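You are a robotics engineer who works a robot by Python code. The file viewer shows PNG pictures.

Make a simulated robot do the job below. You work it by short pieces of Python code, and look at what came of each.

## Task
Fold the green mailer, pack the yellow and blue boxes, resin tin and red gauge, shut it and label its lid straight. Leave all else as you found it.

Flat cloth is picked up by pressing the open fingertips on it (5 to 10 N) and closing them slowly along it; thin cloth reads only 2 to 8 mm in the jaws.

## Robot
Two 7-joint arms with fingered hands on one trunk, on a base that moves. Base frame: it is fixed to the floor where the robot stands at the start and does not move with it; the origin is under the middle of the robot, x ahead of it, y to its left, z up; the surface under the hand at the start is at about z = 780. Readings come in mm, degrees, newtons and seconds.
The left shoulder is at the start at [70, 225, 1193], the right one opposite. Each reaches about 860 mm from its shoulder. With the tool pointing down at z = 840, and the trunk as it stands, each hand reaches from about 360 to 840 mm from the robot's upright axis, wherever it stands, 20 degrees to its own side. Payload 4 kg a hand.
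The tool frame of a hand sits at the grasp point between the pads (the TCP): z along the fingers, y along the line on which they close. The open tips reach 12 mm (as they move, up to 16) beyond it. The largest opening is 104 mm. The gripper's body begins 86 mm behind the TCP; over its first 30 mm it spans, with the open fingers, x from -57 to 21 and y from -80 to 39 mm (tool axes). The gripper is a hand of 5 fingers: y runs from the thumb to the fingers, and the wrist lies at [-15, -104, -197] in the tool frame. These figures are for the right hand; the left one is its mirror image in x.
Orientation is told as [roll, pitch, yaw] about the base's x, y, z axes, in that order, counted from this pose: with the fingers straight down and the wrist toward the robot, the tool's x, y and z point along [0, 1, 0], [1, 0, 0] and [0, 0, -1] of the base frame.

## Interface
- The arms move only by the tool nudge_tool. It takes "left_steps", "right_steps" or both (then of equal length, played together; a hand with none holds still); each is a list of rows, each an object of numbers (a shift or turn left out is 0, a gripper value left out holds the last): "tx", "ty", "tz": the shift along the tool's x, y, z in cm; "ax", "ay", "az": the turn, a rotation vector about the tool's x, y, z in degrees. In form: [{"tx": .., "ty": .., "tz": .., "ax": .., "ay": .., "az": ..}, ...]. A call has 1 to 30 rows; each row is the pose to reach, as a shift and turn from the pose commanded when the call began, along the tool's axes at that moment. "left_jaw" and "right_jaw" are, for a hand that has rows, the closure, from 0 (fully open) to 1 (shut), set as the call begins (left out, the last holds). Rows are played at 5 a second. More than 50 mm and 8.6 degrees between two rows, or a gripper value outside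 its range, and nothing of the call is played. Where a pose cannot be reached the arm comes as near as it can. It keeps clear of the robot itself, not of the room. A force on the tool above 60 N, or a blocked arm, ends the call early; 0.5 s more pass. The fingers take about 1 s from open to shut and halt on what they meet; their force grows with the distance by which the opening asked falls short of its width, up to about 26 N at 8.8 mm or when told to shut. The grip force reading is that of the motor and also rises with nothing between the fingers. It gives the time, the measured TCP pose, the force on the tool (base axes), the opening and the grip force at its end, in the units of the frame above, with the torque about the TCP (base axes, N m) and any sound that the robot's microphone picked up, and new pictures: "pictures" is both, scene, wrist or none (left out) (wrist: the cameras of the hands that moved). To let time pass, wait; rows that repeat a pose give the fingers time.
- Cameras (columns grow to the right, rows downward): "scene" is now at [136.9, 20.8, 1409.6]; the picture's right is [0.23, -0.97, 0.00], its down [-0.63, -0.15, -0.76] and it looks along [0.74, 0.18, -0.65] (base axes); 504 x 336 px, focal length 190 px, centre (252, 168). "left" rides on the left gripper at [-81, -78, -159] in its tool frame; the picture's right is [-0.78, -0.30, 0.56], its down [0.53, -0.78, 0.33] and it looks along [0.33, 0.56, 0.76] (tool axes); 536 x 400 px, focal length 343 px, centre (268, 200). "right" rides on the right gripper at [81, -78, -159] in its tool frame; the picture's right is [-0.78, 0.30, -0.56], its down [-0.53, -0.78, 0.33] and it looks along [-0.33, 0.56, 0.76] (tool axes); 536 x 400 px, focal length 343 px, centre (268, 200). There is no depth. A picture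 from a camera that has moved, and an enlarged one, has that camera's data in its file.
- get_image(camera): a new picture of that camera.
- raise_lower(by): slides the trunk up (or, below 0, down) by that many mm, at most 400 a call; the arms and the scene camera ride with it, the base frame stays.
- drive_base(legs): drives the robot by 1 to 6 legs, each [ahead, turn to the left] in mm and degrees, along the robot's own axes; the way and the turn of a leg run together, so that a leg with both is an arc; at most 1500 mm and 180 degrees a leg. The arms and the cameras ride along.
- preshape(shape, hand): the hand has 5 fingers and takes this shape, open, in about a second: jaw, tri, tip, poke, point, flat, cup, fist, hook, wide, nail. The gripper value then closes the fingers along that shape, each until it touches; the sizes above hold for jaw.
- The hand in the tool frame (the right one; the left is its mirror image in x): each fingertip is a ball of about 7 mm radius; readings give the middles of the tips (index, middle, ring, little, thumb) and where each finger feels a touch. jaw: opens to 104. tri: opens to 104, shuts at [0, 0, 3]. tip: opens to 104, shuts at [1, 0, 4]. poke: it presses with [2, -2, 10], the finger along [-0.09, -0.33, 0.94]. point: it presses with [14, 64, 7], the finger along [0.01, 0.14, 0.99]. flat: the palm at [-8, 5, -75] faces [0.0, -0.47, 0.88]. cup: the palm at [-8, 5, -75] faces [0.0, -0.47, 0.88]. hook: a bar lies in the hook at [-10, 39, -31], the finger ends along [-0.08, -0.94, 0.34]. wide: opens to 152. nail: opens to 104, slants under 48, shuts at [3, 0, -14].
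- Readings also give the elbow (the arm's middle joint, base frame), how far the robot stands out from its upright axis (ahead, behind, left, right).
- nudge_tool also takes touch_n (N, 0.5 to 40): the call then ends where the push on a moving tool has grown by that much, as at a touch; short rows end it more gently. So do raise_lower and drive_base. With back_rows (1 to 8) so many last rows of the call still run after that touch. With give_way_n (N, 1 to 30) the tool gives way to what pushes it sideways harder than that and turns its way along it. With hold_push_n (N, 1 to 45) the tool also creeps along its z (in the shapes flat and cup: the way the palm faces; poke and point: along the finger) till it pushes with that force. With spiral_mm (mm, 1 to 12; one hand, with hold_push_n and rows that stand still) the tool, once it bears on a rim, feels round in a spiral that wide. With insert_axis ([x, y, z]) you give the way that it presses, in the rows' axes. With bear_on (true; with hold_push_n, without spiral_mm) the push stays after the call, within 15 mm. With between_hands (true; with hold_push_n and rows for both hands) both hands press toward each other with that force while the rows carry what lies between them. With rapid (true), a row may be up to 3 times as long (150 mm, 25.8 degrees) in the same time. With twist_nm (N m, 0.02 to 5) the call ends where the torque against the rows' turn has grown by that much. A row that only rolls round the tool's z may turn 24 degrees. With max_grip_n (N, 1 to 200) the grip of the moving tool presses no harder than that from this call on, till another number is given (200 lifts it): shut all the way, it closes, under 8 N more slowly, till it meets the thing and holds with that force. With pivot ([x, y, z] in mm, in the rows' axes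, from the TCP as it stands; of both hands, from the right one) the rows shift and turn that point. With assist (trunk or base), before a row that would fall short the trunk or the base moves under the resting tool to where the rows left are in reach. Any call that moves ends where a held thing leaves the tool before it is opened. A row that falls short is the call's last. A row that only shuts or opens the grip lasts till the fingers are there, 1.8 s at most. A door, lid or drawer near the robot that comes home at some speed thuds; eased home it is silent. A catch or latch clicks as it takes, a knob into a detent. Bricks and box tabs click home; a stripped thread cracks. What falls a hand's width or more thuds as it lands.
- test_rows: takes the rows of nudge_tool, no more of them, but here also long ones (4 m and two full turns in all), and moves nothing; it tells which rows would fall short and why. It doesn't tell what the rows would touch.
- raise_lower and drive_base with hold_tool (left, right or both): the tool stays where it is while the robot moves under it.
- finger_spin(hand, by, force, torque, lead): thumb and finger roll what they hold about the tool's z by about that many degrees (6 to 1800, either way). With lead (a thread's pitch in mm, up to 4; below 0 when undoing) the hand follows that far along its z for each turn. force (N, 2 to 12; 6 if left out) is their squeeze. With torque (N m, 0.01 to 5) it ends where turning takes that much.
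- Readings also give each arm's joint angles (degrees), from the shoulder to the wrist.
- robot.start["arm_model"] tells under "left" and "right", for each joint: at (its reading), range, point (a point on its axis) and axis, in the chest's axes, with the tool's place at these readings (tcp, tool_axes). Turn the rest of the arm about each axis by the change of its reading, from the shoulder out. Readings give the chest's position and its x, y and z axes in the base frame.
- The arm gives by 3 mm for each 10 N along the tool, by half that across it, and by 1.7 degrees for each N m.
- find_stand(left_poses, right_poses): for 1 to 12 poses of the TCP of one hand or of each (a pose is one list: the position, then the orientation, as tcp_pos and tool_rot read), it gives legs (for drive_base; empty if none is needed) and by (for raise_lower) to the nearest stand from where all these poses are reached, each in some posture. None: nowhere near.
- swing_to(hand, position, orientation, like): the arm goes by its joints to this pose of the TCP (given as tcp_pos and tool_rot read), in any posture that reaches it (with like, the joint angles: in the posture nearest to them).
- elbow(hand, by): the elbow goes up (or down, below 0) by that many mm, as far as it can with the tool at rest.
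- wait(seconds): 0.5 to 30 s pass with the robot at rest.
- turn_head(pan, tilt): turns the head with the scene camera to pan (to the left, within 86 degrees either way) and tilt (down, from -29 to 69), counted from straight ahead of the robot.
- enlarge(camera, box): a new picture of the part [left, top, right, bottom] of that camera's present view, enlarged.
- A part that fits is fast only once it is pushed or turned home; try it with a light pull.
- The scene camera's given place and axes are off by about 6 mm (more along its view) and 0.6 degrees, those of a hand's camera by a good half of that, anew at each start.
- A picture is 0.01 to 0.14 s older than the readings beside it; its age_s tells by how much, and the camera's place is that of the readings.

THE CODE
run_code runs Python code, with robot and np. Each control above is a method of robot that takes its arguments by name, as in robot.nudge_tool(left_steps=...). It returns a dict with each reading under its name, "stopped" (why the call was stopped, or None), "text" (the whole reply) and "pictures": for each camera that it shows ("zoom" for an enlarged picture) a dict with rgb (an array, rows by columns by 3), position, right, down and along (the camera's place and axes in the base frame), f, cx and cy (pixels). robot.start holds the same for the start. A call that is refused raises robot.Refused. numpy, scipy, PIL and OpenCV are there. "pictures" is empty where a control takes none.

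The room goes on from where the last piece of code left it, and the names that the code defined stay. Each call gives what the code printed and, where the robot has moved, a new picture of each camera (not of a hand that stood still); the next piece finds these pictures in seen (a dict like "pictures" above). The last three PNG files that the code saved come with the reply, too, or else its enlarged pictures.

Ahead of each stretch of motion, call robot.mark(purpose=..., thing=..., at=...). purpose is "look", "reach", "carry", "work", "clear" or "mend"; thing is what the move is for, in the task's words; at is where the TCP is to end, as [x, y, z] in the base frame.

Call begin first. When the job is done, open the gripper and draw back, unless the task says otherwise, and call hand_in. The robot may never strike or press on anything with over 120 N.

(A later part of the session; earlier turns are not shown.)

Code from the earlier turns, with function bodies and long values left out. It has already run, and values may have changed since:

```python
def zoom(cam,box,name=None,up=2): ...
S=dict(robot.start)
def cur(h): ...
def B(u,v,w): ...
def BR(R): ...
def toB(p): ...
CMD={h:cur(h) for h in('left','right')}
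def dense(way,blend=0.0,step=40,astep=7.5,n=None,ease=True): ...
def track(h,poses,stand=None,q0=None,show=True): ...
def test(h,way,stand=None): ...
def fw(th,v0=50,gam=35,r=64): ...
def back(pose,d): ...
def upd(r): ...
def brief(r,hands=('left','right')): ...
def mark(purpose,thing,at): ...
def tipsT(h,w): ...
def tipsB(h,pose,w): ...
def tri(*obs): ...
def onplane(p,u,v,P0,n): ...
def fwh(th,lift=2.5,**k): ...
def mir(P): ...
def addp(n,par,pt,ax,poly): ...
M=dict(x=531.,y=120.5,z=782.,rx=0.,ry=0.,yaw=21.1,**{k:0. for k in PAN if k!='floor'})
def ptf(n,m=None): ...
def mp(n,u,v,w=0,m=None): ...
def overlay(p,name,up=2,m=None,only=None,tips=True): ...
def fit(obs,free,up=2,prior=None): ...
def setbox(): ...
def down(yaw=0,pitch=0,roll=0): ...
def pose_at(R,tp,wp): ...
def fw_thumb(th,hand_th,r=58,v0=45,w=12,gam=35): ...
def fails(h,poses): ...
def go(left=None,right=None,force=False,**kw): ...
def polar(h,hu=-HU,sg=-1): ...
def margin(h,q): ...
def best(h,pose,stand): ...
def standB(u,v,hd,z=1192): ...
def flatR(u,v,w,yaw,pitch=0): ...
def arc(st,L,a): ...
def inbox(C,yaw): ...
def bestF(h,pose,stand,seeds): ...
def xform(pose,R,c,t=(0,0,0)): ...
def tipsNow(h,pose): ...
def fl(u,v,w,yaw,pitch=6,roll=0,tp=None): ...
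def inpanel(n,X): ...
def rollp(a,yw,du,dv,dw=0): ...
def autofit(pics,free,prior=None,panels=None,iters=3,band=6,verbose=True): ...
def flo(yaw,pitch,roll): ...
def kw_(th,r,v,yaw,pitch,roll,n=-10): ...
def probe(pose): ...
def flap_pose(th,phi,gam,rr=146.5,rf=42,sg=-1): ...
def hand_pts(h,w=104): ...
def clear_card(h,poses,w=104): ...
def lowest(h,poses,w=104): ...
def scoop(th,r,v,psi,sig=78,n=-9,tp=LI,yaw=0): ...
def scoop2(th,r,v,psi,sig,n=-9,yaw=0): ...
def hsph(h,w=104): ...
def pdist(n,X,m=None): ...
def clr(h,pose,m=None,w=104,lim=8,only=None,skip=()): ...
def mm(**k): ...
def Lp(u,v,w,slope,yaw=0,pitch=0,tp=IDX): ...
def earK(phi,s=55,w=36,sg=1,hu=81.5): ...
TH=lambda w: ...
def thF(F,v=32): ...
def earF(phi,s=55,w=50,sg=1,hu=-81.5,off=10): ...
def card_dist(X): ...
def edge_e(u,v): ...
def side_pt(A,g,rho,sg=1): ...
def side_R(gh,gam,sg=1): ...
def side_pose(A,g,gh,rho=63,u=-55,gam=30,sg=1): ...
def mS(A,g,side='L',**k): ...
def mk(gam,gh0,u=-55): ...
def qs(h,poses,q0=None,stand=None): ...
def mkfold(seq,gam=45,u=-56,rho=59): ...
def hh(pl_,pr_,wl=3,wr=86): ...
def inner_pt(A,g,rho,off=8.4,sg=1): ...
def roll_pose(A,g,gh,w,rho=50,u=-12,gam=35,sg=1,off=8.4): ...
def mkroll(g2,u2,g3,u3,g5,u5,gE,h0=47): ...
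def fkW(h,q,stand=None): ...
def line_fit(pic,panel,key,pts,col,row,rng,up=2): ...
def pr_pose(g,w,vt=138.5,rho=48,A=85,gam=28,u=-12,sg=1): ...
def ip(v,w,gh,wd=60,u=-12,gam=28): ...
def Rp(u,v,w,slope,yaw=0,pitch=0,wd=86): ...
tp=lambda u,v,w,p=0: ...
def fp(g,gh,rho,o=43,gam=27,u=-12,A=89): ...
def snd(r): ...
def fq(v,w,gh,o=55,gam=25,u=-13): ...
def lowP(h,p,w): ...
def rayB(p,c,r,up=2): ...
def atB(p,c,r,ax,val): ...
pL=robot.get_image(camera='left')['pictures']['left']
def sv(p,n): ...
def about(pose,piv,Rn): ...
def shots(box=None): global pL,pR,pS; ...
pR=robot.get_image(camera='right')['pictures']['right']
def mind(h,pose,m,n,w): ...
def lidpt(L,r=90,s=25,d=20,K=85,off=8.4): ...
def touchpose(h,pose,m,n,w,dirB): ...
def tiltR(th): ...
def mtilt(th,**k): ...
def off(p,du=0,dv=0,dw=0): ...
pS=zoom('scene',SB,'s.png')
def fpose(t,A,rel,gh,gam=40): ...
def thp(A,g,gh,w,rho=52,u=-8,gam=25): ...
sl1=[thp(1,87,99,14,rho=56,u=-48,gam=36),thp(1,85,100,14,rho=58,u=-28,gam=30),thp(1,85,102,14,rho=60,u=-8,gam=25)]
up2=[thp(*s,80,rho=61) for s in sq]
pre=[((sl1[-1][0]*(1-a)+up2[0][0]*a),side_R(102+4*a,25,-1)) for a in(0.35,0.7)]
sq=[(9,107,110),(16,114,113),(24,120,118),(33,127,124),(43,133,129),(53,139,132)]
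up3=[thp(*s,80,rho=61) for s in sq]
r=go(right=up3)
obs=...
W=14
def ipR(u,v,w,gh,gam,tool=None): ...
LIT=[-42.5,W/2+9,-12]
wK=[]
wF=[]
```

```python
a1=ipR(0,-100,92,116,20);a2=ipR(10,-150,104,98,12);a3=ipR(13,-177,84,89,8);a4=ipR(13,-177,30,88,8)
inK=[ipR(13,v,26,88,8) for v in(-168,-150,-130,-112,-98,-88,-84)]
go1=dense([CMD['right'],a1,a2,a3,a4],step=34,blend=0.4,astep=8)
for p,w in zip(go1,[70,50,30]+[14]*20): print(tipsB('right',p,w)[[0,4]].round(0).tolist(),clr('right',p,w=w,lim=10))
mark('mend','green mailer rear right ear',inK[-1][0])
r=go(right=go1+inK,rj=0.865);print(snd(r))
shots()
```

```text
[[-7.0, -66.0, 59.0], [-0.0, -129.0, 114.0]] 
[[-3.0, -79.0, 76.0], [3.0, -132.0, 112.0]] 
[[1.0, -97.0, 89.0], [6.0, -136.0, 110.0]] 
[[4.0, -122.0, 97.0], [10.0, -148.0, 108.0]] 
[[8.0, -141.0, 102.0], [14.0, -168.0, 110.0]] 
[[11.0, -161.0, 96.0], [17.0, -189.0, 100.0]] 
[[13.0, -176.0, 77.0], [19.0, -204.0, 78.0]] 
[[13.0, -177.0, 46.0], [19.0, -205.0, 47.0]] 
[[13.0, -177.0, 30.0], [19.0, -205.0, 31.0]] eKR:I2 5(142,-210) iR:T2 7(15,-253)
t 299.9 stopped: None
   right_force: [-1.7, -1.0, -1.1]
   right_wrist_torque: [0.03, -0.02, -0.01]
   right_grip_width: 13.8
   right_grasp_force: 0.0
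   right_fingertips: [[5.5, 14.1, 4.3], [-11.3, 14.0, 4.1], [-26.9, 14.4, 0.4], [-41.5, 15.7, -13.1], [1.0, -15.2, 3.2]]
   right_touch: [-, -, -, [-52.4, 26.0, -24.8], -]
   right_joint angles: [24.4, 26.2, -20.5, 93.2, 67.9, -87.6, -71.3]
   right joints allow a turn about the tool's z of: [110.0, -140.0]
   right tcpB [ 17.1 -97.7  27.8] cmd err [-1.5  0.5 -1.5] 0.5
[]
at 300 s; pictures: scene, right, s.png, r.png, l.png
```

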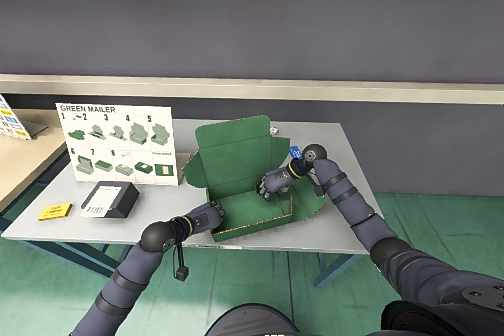

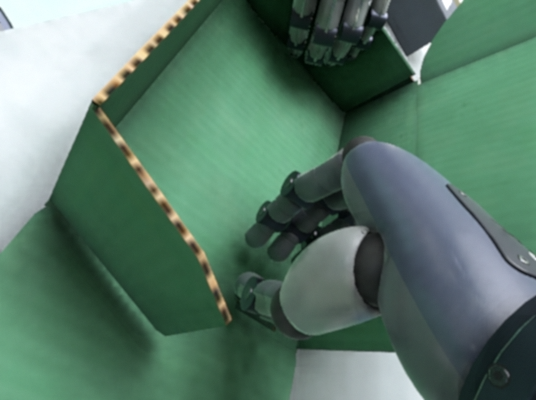

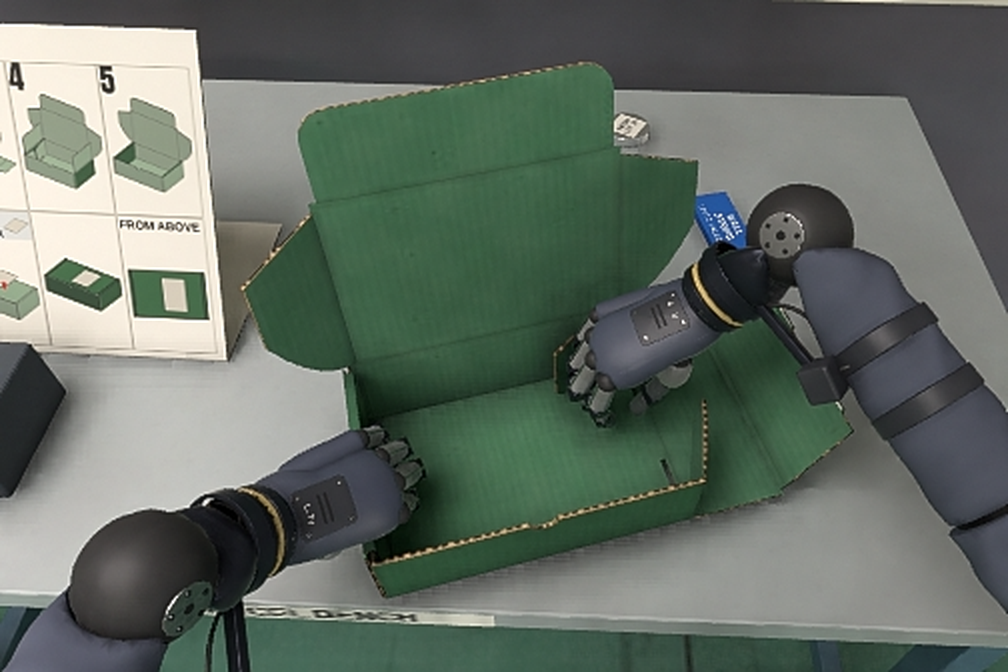

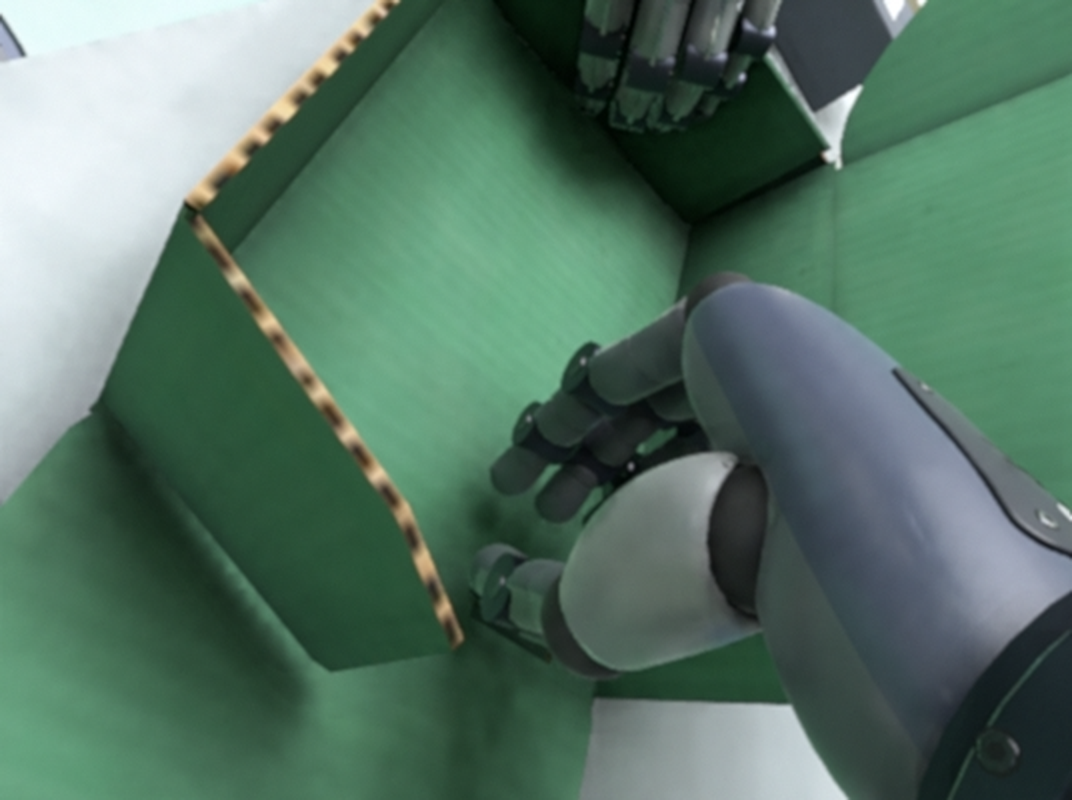

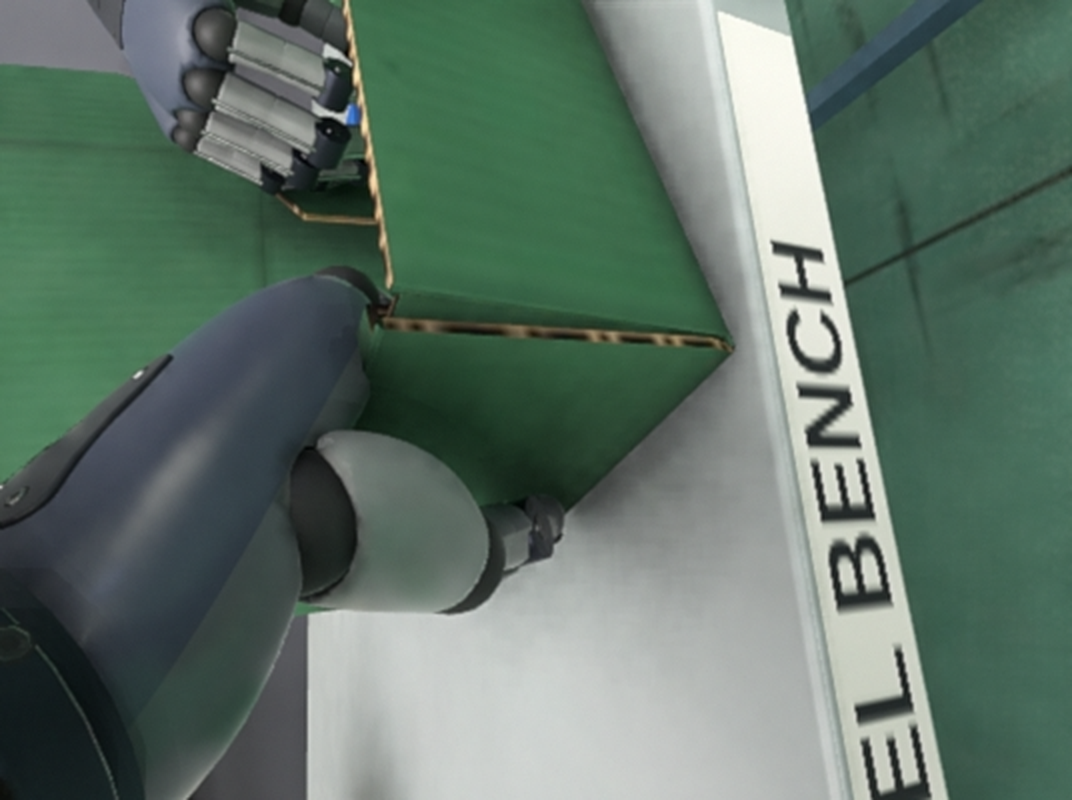

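```python
M['eKR']=150
obs=[(pS,'floor',(-82.5,125.5,-1),384,597),(pS,'F',(-158.5,122,0),375,563),(pS,'floor',(-27,-120,1.4),663,460),(pS,'F',(-158.5,11,0),533,525),(pS,'F',(-158.5,-122,0),704,481),(pS,'eKR',(140,-200,0),556,353),(pS,'eKR',(88,-200,0),558,392),(pS,'iR',(-76,-285,0),851,430),(pS,'eFR',(-140,-200,0),705,402),
(pL,'floor',(-82.5,125.5,-1),735,351),(pL,'F',(-158.5,122,0),392,283),(pL,'eKR',(140,-200,0),304,217),
(pR,'F',(-158.5,-123,0),192,207),(pR,'oR',(-83,-127,0),93,411),(pR,'eFR',(-140,-200,0),457,646),(pR,'eFR',(-85,-197,0),330,668),(pR,'K',(158.5,122,0),835,158),(pR,'floor',(81,117,1.4),690,225)]
fit(obs,['x','y','yaw','eKR','eFR','iR','F','K']);setbox()
```

```text
{'x': 523.1, 'y': 145.3, 'yaw': 29.9, 'eKR': 159.0, 'eFR': 67.4, 'iR': 22.8, 'F': 83.3, 'K': 82.1} res mm [2.1 2.5 3.  1.  0.7 2.2 3.2 2.8 2.2 4.6 0.9 6.2 5.7 4.4 2.4 1.3 3.  1.3]
at 300 s; pictures: none, as the robot has not moved
```

```python
M.update(K=84,F=84,sR=25,iR=25,x=523.8,y=145.5,yaw=30.0);setbox()
b1=ipR(11,-120,27,88,8);b2=ipR(4,-174,32,88,8);b3=ipR(-30,-180,42,88,8);b4=ipR(-49,-174,45,88,8)
go2=dense([CMD['right'],b1,b2,b3,b4],step=28,blend=0.35)
for p in go2: print(tipsB('right',p,14)[[0,4]].round(0).tolist(),clr('right',p,w=14,lim=8,skip=('eKR',)))
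mark('mend','green mailer front right ear',go2[-1][0])
r=go(right=go2);print(snd(r))
shots()
```

```text
[[11.0, -99.0, 26.0], [17.0, -127.0, 27.0]] 
[[10.0, -123.0, 27.0], [16.0, -151.0, 28.0]] 
[[8.0, -147.0, 29.0], [13.0, -175.0, 30.0]] 
[[4.0, -169.0, 32.0], [9.0, -197.0, 33.0]] eFR:I2 5(-141,-215)
[[-15.0, -177.0, 38.0], [-9.0, -205.0, 38.0]] eFR:I2 2(-149,-202)
[[-38.0, -177.0, 43.0], [-32.0, -206.0, 44.0]] eFR:M1 6(-148,-198)
[[-49.0, -174.0, 45.0], [-43.0, -202.0, 46.0]] eFR:R1 5(-148,-204)
t 301.8 stopped: None
   right_force: [4.4, -0.8, -0.7]
   right_wrist_torque: [-0.01, 0.12, -0.07]
   right_grip_width: 13.8
   right_grasp_force: 0.0
   right_fingertips: [[5.9, 13.2, 4.4], [-11.3, 14.0, 4.1], [-26.9, 14.4, 0.4], [-43.0, 15.6, -11.6], [1.0, -15.2, 3.2]]
   right_touch: [[15.8, 35.9, -34.7], -, -, -, -]
   right_joint angles: [14.1, 38.0, -8.9, 101.5, 78.2, -91.9, -76.2]
   right joints allow a turn about the tool's z of: [130.0, -140.0]
   right tcpB [ -44.2 -190.2   47.3] cmd err [-0.7 -2.  -1. ] 0.5
[]
at 302 s; pictures: scene, right, s.png, r.png, l.png
```

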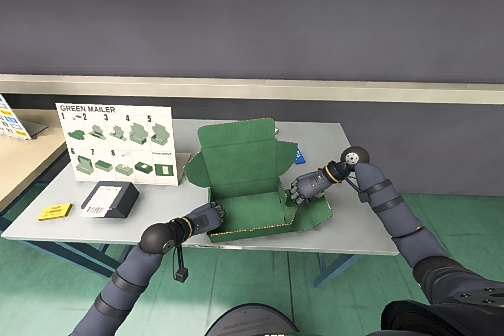

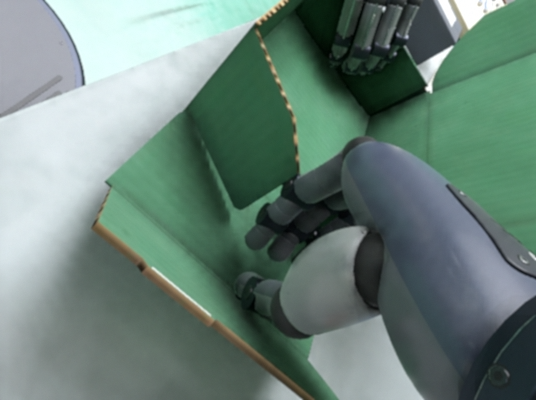

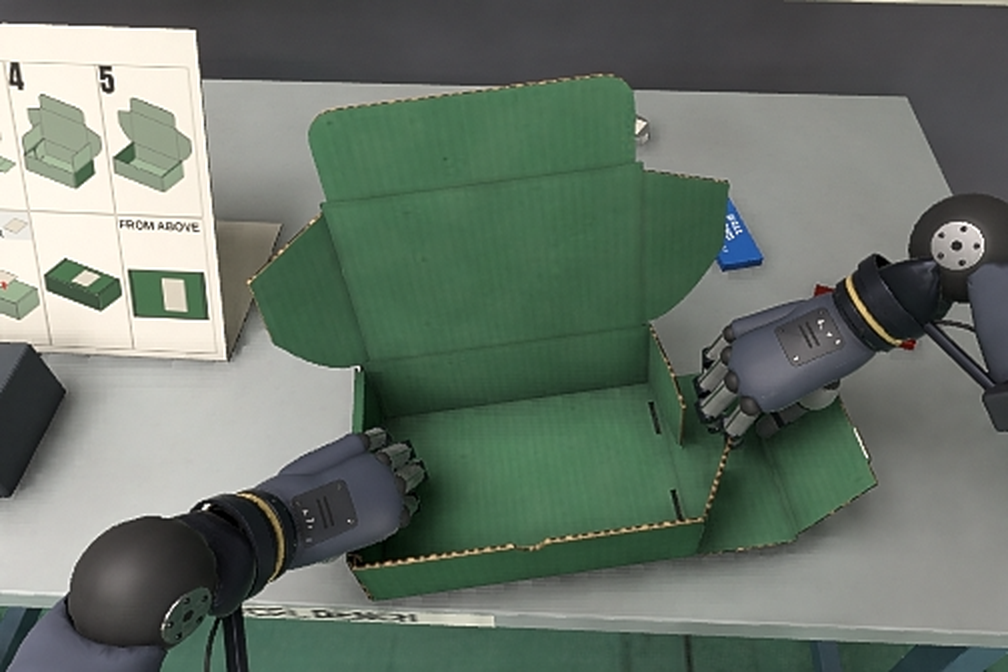

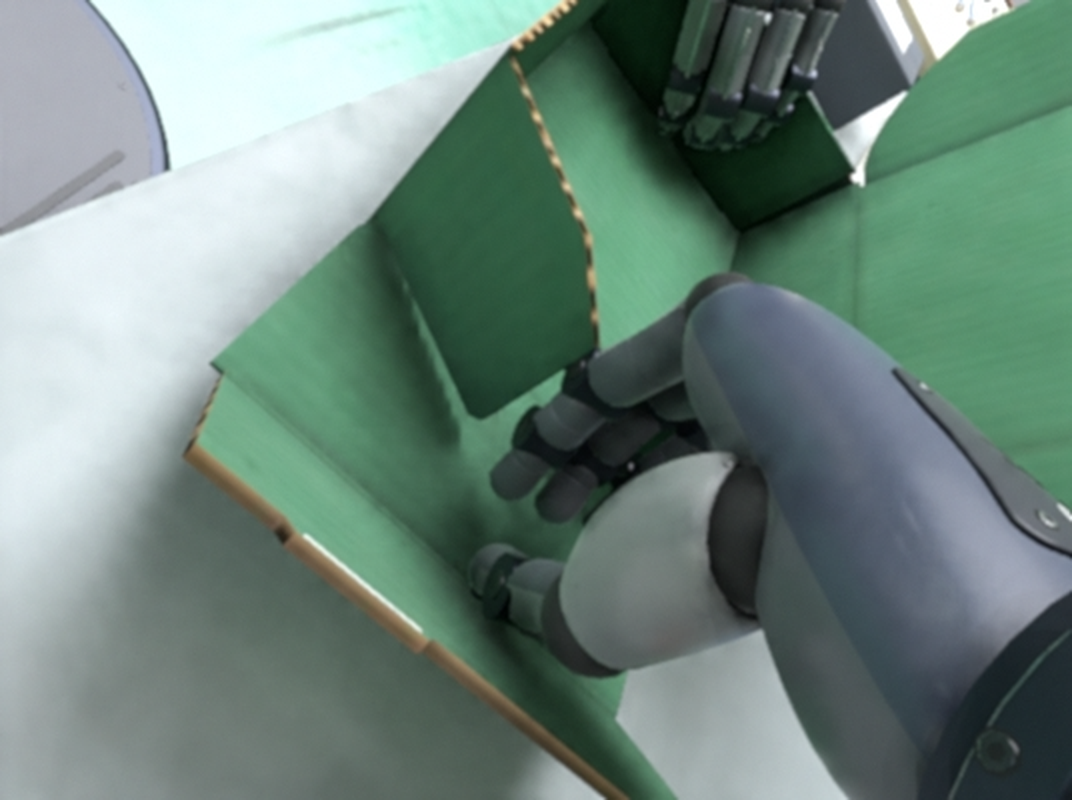

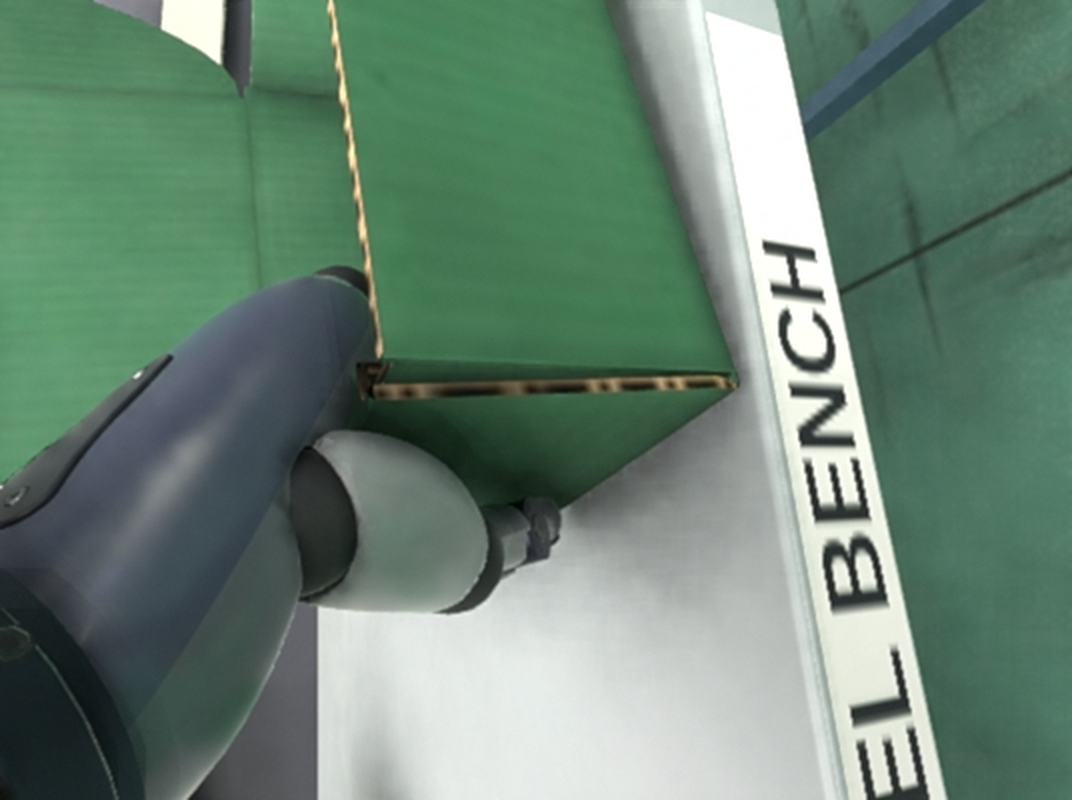

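```python
M.update(eKR=80,yaw=20)
obs=[(pS,'floor',(-82.5,125.5,-1),372,600),(pS,'F',(-158.5,122,0),353,567),(pS,'floor',(-27,-120,1.4),673,490),(pS,'floor',(27,-120,1.4),659,432),(pS,'floor',(60,-120,1.4),651,402),(pS,'F',(-158.5,11,0),518,547),(pS,'F',(-158.5,-122,0),703,520),(pS,'eKR',(140,-200,0),684,407),(pS,'eKR',(88,-200,0),681,444),(pS,'iR',(-76,-285,0),877,483),(pS,'oR',(-83,-203.5,0),795,541),(pS,'K',(158.5,-122,0),650,324),(pS,'lid',(318,-115.5,0),642,162),(pS,'lid',(318,115.5,0),324,203),
(pL,'floor',(-82.5,125.5,-1),737,384),(pL,'F',(-158.5,122,0),380,357),(pL,'K',(158.5,-122,0),244,95),
(pR,'F',(-158.5,-123,0),513,49),(pR,'oR',(-83,-127,0),362,224),(pR,'eFR',(-140,-200,0),596,348),(pR,'eFR',(-85,-197,0),470,413),(pR,'K',(158.5,122,0),862,176),(pR,'floor',(81,117,1.4),738,232),(pR,'oR',(-83,-203.5,0),212,364),(pR,'iR',(-76,-285,0),186,454)]
fit(obs,['x','y','yaw','eKR','eFR','iR','F','K','lid','oR']);setbox()
print(tipsNow('right',cur('right')).round(0),tipsNow('left',cur('left')).round(0),toB(CMD['left'][0]).round(1))
overlay(pR,'r.png');overlay(pS,'s.png');zT=zoom('right',[290,0,440,125],'l.png')
```

```text
{'x': 506.9, 'y': 137.7, 'yaw': 22.1, 'eKR': 78.9, 'eFR': 71.4, 'iR': 13.3, 'F': 85.0, 'K': 82.5, 'lid': -3.8, 'oR': 14.3} res mm [ 1.9  4.1  7.7  9.9  9.3  0.8  3.6  2.8  4.4  4.5  5.8  6.7  8.3 11.5  6.1  1.4 19.3 15.5  8.6  4.3  4.5  3.2  2.1  4.7  5.3]
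[[  -6. -181.   43.]
 [  11. -178.   45.]
 [  25. -176.   51.]
 [  40. -173.   65.]
 [   2. -209.   43.]] [[ -6. 109.  13.]
 [  8. 109.  22.]
 [ 21. 110.  33.]
 [ 27. 110.  50.]
 [ -3. 128.  17.]] [ -4.3 131.    3.2]
at 302 s; pictures: r.png, s.png, l.png
```

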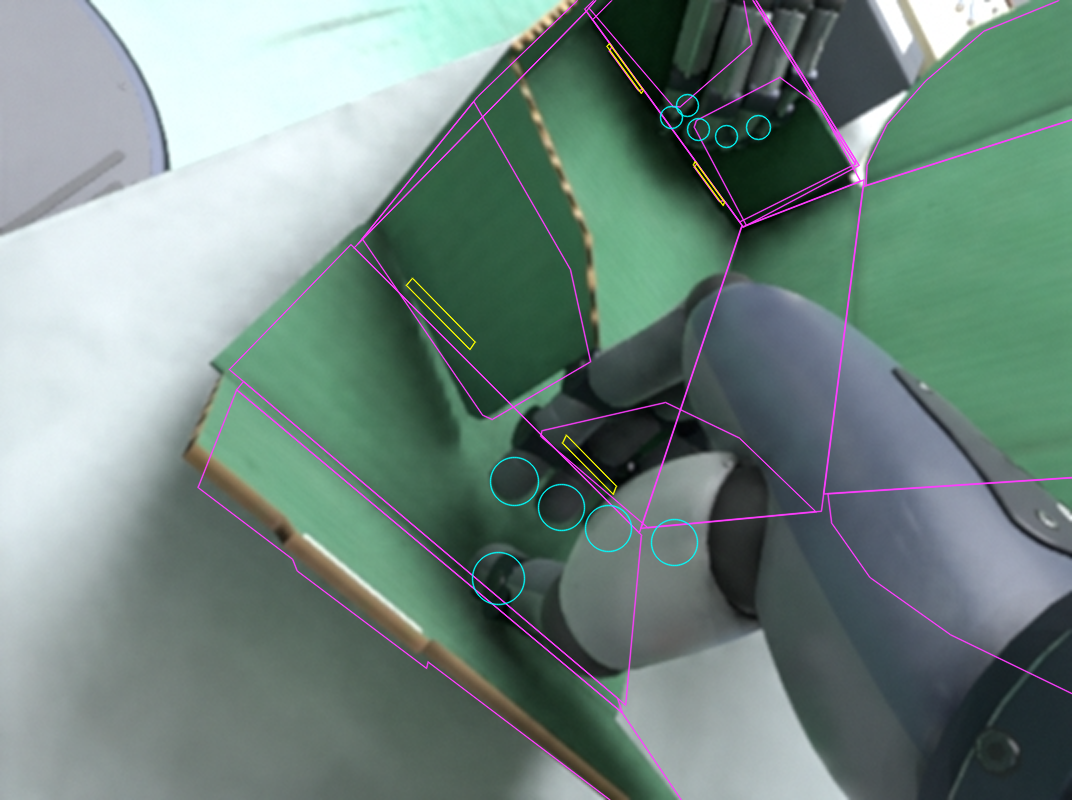

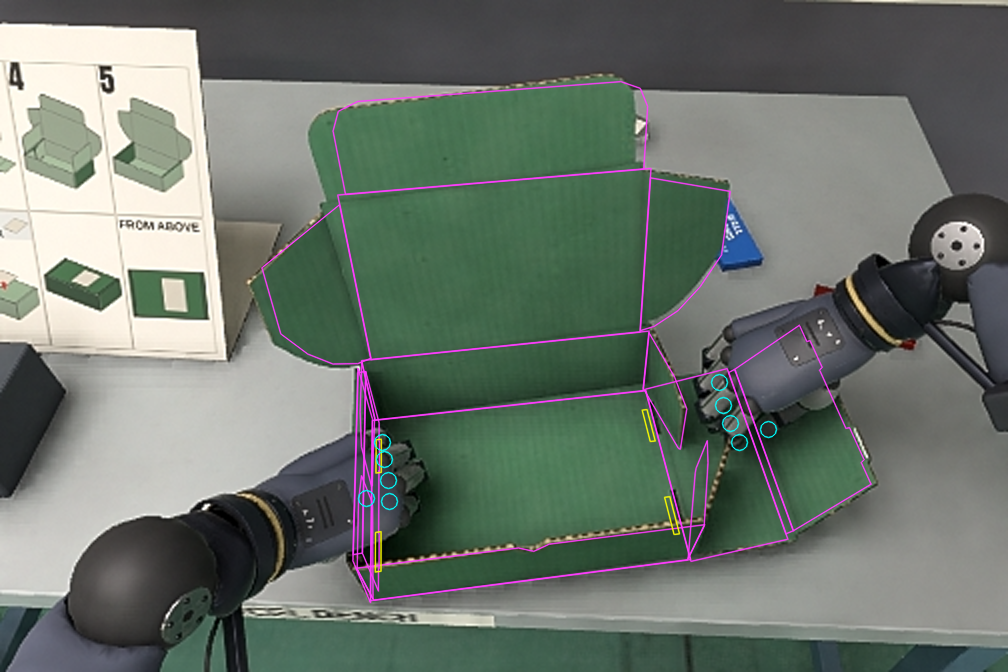

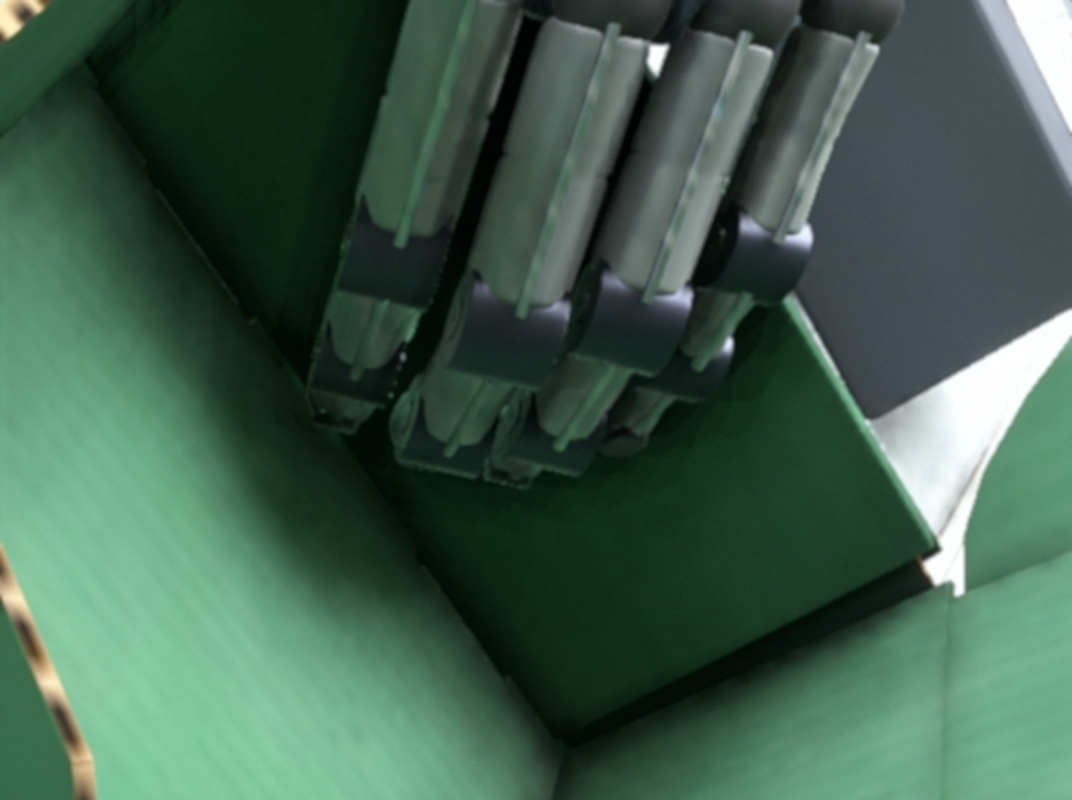

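```python
M.update(oR=2,sR=25,iR=25)
fit(obs,['x','y','z','rx','ry','yaw','eKR','eFR','iR','F','K','lid','oR'])
for c in[(-82,126),(82,126),(-82,-126),(82,-126)]: print(c,(mp('floor',*c,-1.4)[2]-780.6).round(1))
overlay(pR,'r.png');overlay(pS,'s.png')
```

```text
{'x': 507.0, 'y': 134.2, 'z': 790.5, 'rx': -3.5, 'ry': 0.2, 'yaw': 21.5, 'eKR': 82.4, 'eFR': 57.5, 'iR': 26.6, 'F': 84.4, 'K': 84.6, 'lid': -3.4, 'oR': 1.9} res mm [2.2 1.9 0.3 1.5 0.2 2.2 0.7 0.9 0.7 0.9 1.  0.3 0.7 1.  3.5 1.4 2.3 1.4 1.2 0.4 1.3 0.8 2.3 0.6 1.5]
(-82, 126) 1.1
(82, 126) 0.5
(-82, -126) 16.5
(82, -126) 15.9
at 302 s; pictures: r.png, s.png
```

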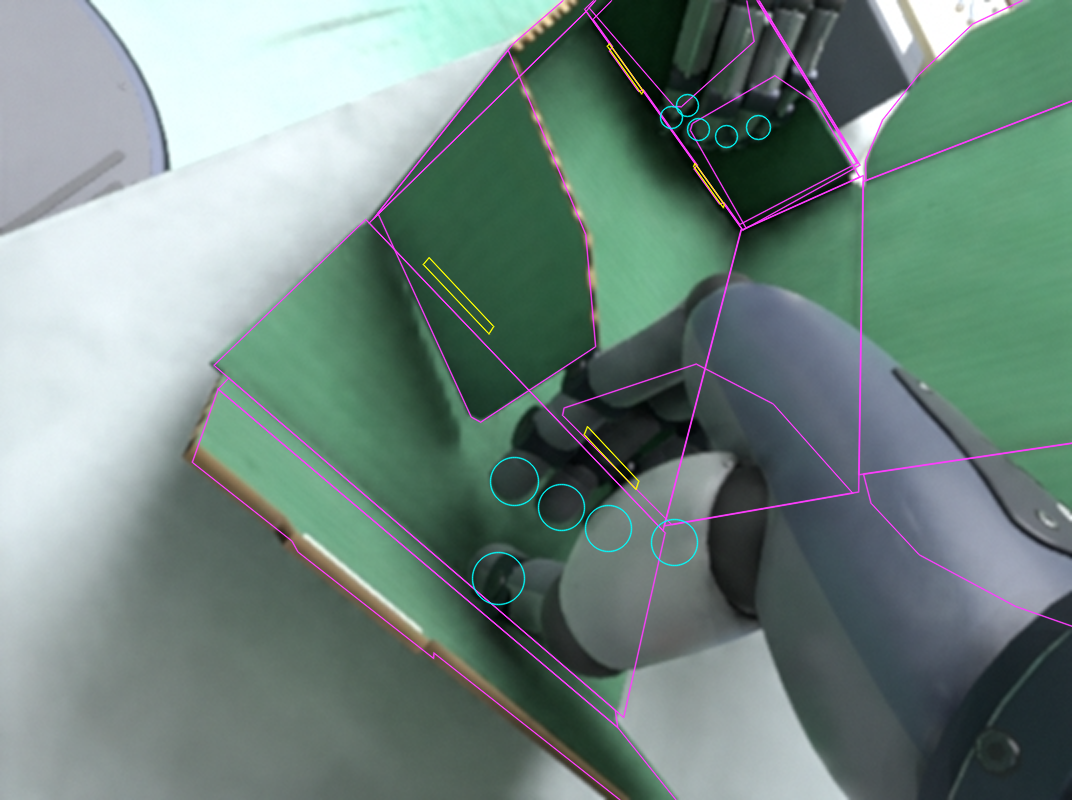

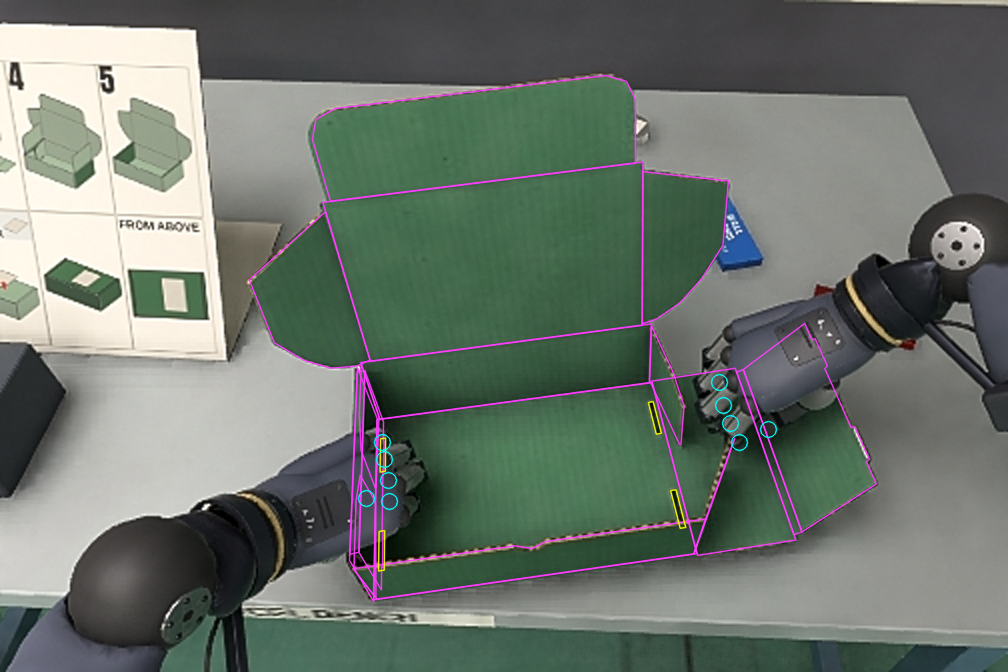

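```python
c=CMD['right']
bk=[off(c,8,0,0),off(c,18,-3,2),off(c,26,-7,12),off(c,26,-8,32),off(c,14,-8,52)]
mark('mend','green mailer front right ear',bk[-1][0])
r=go(right=bk);print(snd(r))
shots()
```

```text
t 303.3 stopped: None
   right_force: [-0.4, 0.1, -0.2]
   right_wrist_torque: [0.0, -0.01, -0.01]
   right_grip_width: 14.7
   right_grasp_force: 0.1
   right_fingertips: [[5.3, 13.9, 4.2], [-11.3, 14.0, 4.1], [-26.9, 14.4, 0.4], [-43.0, 15.6, -11.6], [1.0, -15.2, 3.2]]
   right_joint angles: [20.6, 39.6, -8.4, 102.3, 81.8, -96.9, -71.6]
   right joints allow a turn about the tool's z of: [170.0, -140.0]
   right tcpB [  15.1 -199.1   99.6] cmd err [-0.2  0.3 -0.7] 0.4
[]
at 303 s; pictures: scene, right, s.png, r.png, l.png
```

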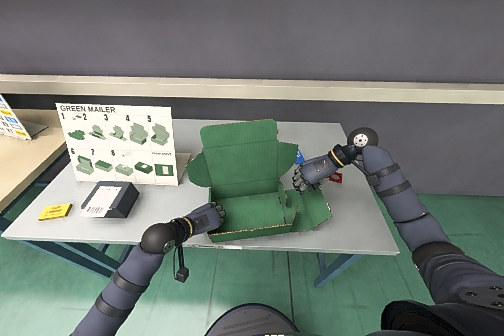

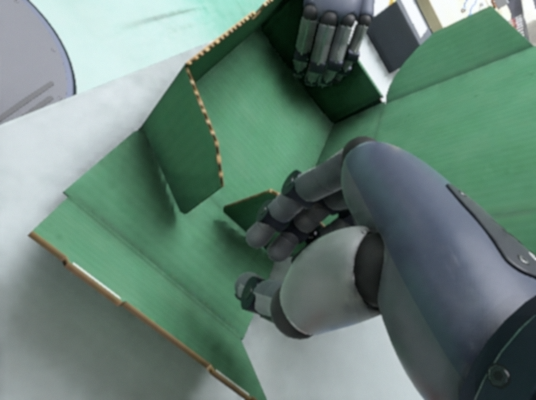

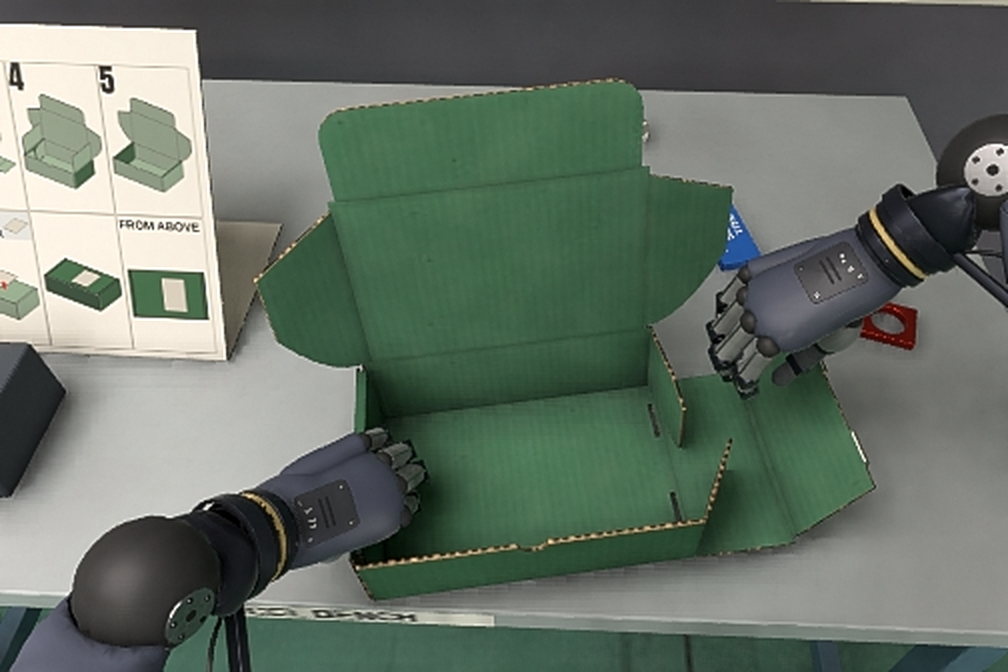

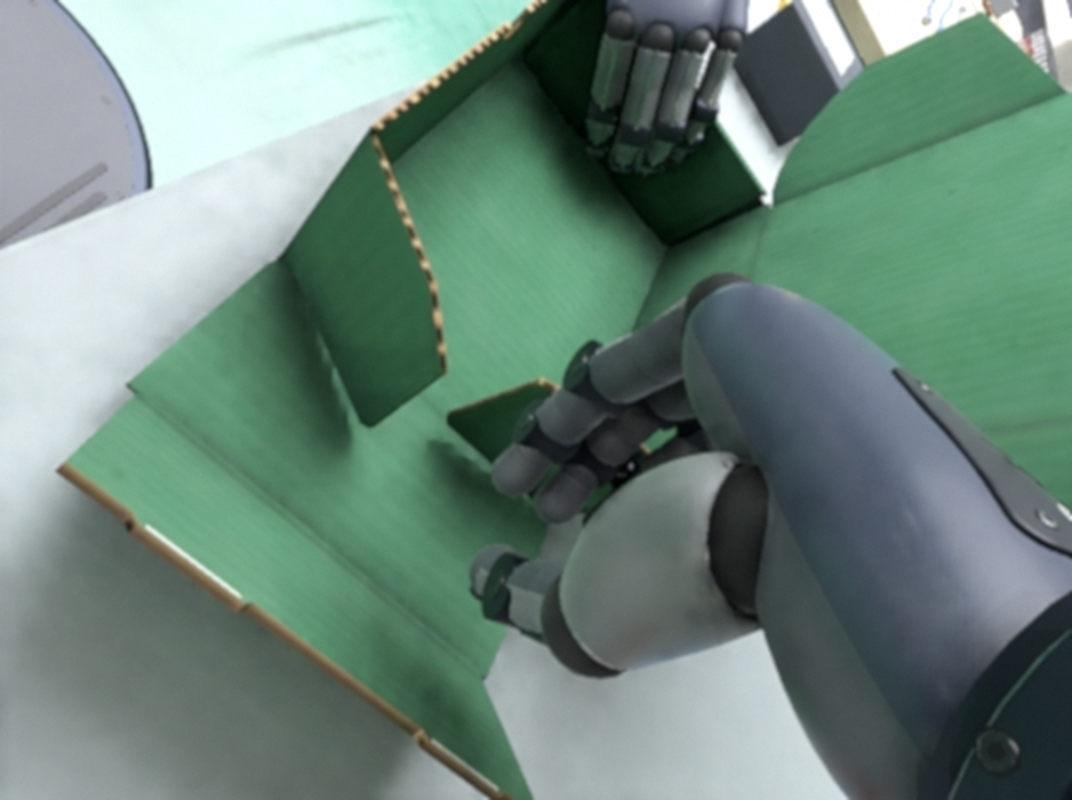

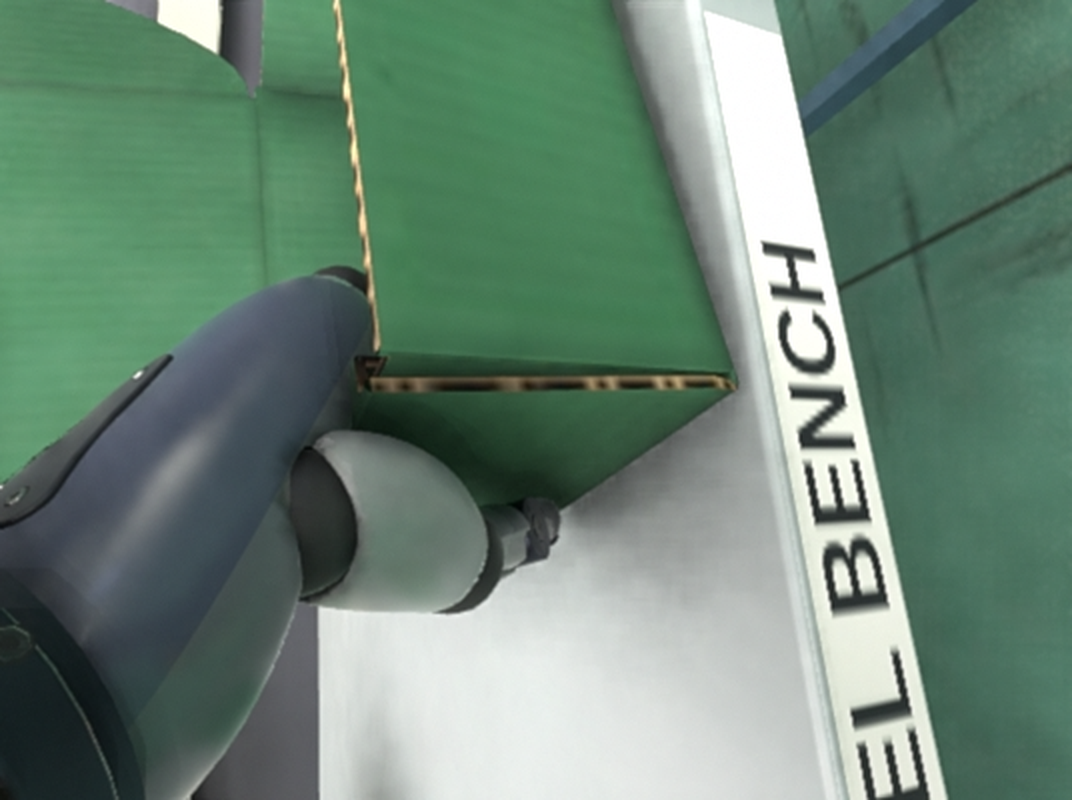

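```python
obs=[(pS,'floor',(-82.5,125.5,-1),372,600),(pS,'F',(-158.5,122,0),356,566),(pS,'floor',(-27,-120,1.4),672,493),(pS,'floor',(27,-120,1.4),657,435),(pS,'floor',(60,-120,1.4),650,405),(pS,'F',(-158.5,11,0),520,547),(pS,'F',(-158.5,-122,0),704,521),(pS,'eKR',(140,-200,0),684,409),(pS,'eKR',(88,-200,0),681,446),(pS,'iR',(-76,-285,0),875,487),(pS,'oR',(-83,-203.5,0),793,543),(pS,'K',(158.5,-122,0),652,326),(pS,'lid',(318,-115.5,0),649,167),(pS,'lid',(318,115.5,0),330,203),(pS,'eFR',(-140,-200,0),730,439),
(pL,'floor',(-82.5,125.5,-1),736,385),(pL,'F',(-158.5,122,0),377,350),(pL,'K',(158.5,-122,0),255,97),
(pR,'F',(-158.5,-123,0),374,130),(pR,'oR',(-83,-127,0),275,262),(pR,'eFR',(-140,-200,0),443,372),(pR,'eFR',(-85,-197,0),362,421),(pR,'K',(158.5,122,0),771,197),(pR,'floor',(81,117,1.4),667,246),(pR,'oR',(-83,-203.5,0),127,385),(pR,'iR',(-76,-285,0),60,469),(pR,'oR',(83,-203.5,0),484,678),(pR,'eKR',(88,-200,0),449,416),(pR,'eKR',(140,-200,0),541,381)]
fit(obs,['x','y','z','rx','yaw','eKR','eFR','iR','F','K','lid','oR'])
for c in[(-82,126),(82,126),(-82,-126),(82,-126)]: print(c,(mp('floor',*c,-1.4)[2]-780.6).round(1))
setbox();print(tipsNow('left',cur('left')).round(0),toB(CMD['left'][0]).round(1),(BR(np.eye(3)).T@CMD['left'][1]).round(2),S['left_force'])
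```

```text
{'x': 507.3, 'y': 134.3, 'z': 786.7, 'rx': -2.1, 'yaw': 21.8, 'eKR': 82.2, 'eFR': 59.3, 'iR': 27.8, 'F': 84.9, 'K': 84.5, 'lid': -3.3, 'oR': 1.0} res mm [2.5 2.  0.1 1.8 0.6 1.6 0.4 0.7 1.7 2.  0.6 2.3 0.4 0.4 1.8 3.1 2.4 3.1 1.1 1.6 1.3 1.8 1.5 1.3 1.  1.4 2.9 1.  2.4]
(-82, 126) 0.3
(82, 126) -0.3
(-82, -126) 9.6
(82, -126) 9.0
[[ -6. 112.  12.]
 [  8. 112.  22.]
 [ 21. 112.  32.]
 [ 27. 113.  50.]
 [ -2. 131.  17.]] [ -4.2 134.1   3.2] [[ 0.8  0.2  0.5]
 [ 0.2 -1.   0.1]
 [ 0.6  0.1 -0.8]] [-1.9, -0.4, 18.2]
at 303 s; pictures: none, as the robot has not moved
```

```python
M.update(z=782,rx=0);setbox();uax=BR(np.eye(3))[:,0];EDGE=B(0,127.4,0)
L1=xform(CMD['left'],tiltR(-3.0),EDGE)
a1=ipR(-40,-188,100,78,10);a2=ipR(-52,-187,84,72,10);a3=ipR(-52,-186,48,72,10)
go1=dense([CMD['right'],a1,a2,a3],step=30,blend=0.35,astep=7)
inF=[ipR(-52,v,46,gh,8) for v,gh in((-172,73),(-154,75),(-135,78),(-116,81),(-100,84),(-89,86),(-84,86))]
for p in go1+inF[:1]: print(tipsB('right',p,14)[[0,4]].round(0).tolist(),clr('right',p,w=14,lim=14))
for e in(150,155,160): print(e,clr('right',inF[-1],mm(eFR=e),w=14,lim=10))
mark('mend','green mailer front right ear',inF[-1][0])
r=go(left=dense([CMD['left'],L1],n=3),right=go1+inF,max_grip_n=26);print(snd(r))
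shots()
```

```text
[[-3.0, -184.0, 98.0], [6.0, -211.0, 97.0]] 
[[-29.0, -187.0, 99.0], [-23.0, -215.0, 97.0]] 
[[-48.0, -187.0, 89.0], [-42.0, -215.0, 83.0]] 
[[-52.0, -186.0, 63.0], [-46.0, -214.0, 56.0]] iR:T2 10(-50,-279)
[[-52.0, -186.0, 48.0], [-46.0, -213.0, 41.0]] iR:T2 2(-50,-267)
[[-52.0, -172.0, 46.0], [-46.0, -199.0, 40.0]] eFR:R1 1(-143,-205) iR:T2 13(-49,-257)
150 eFR:I1 -6(-146,-180)
155 eFR:I1 -2(-154,-182)
160 eFR:I1 3(-154,-181)
t 306.1 stopped: None
   left_force: [-2.2, -0.8, 20.4]
   left_wrist_torque: [-0.14, 0.01, -0.13]
   left_grip_width: 15.2
   left_grasp_force: 25.8
   left_fingertips: [[-6.0, 17.8, 1.6], [11.1, 23.0, 2.2], [27.7, 25.3, -0.3], [41.5, 27.6, -11.4], [4.3, 0.8, 1.1]]
   left_touch: [[-5.5, 15.2, 5.6], [11.8, 17.3, 3.1], [28.3, 22.2, 0.5], [43.1, 23.0, -11.1], [2.6, 6.1, 0.5]]
   left_joint angles: [3.0, 23.5, -32.0, 119.5, 24.3, -58.5, -49.9]
   right_force: [0.6, -0.4, 0.6]
   right_wrist_torque: [0.03, 0.04, -0.02]
   right_grip_width: 13.4
   right_grasp_force: 0.0
   right_fingertips: [[5.3, 13.9, 4.2], [-11.3, 14.0, 4.1], [-26.9, 14.4, 0.4], [-43.0, 15.6, -11.6], [1.0, -15.2, 3.2]]
   right_touch: [[14.2, 28.8, -21.8], -, -, -, -]
   right_joint angles: [5.7, 30.1, -11.6, 118.2, 65.7, -86.4, -57.7]
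   left joints allow a turn about the tool's z of: [230.0, -50.0]
   right joints allow a turn about the tool's z of: [90.0, -210.0]
   left tcpB [ -7.2 131.8  14.8] cmd err [-3.  -2.1 11.3] 1.1
   right tcpB [-48.  -98.5  48.7] cmd err [-1.5 -0.2 -0.1] 0.9
[]
at 306 s; pictures: scene, right, s.png, r.png, l.png
```

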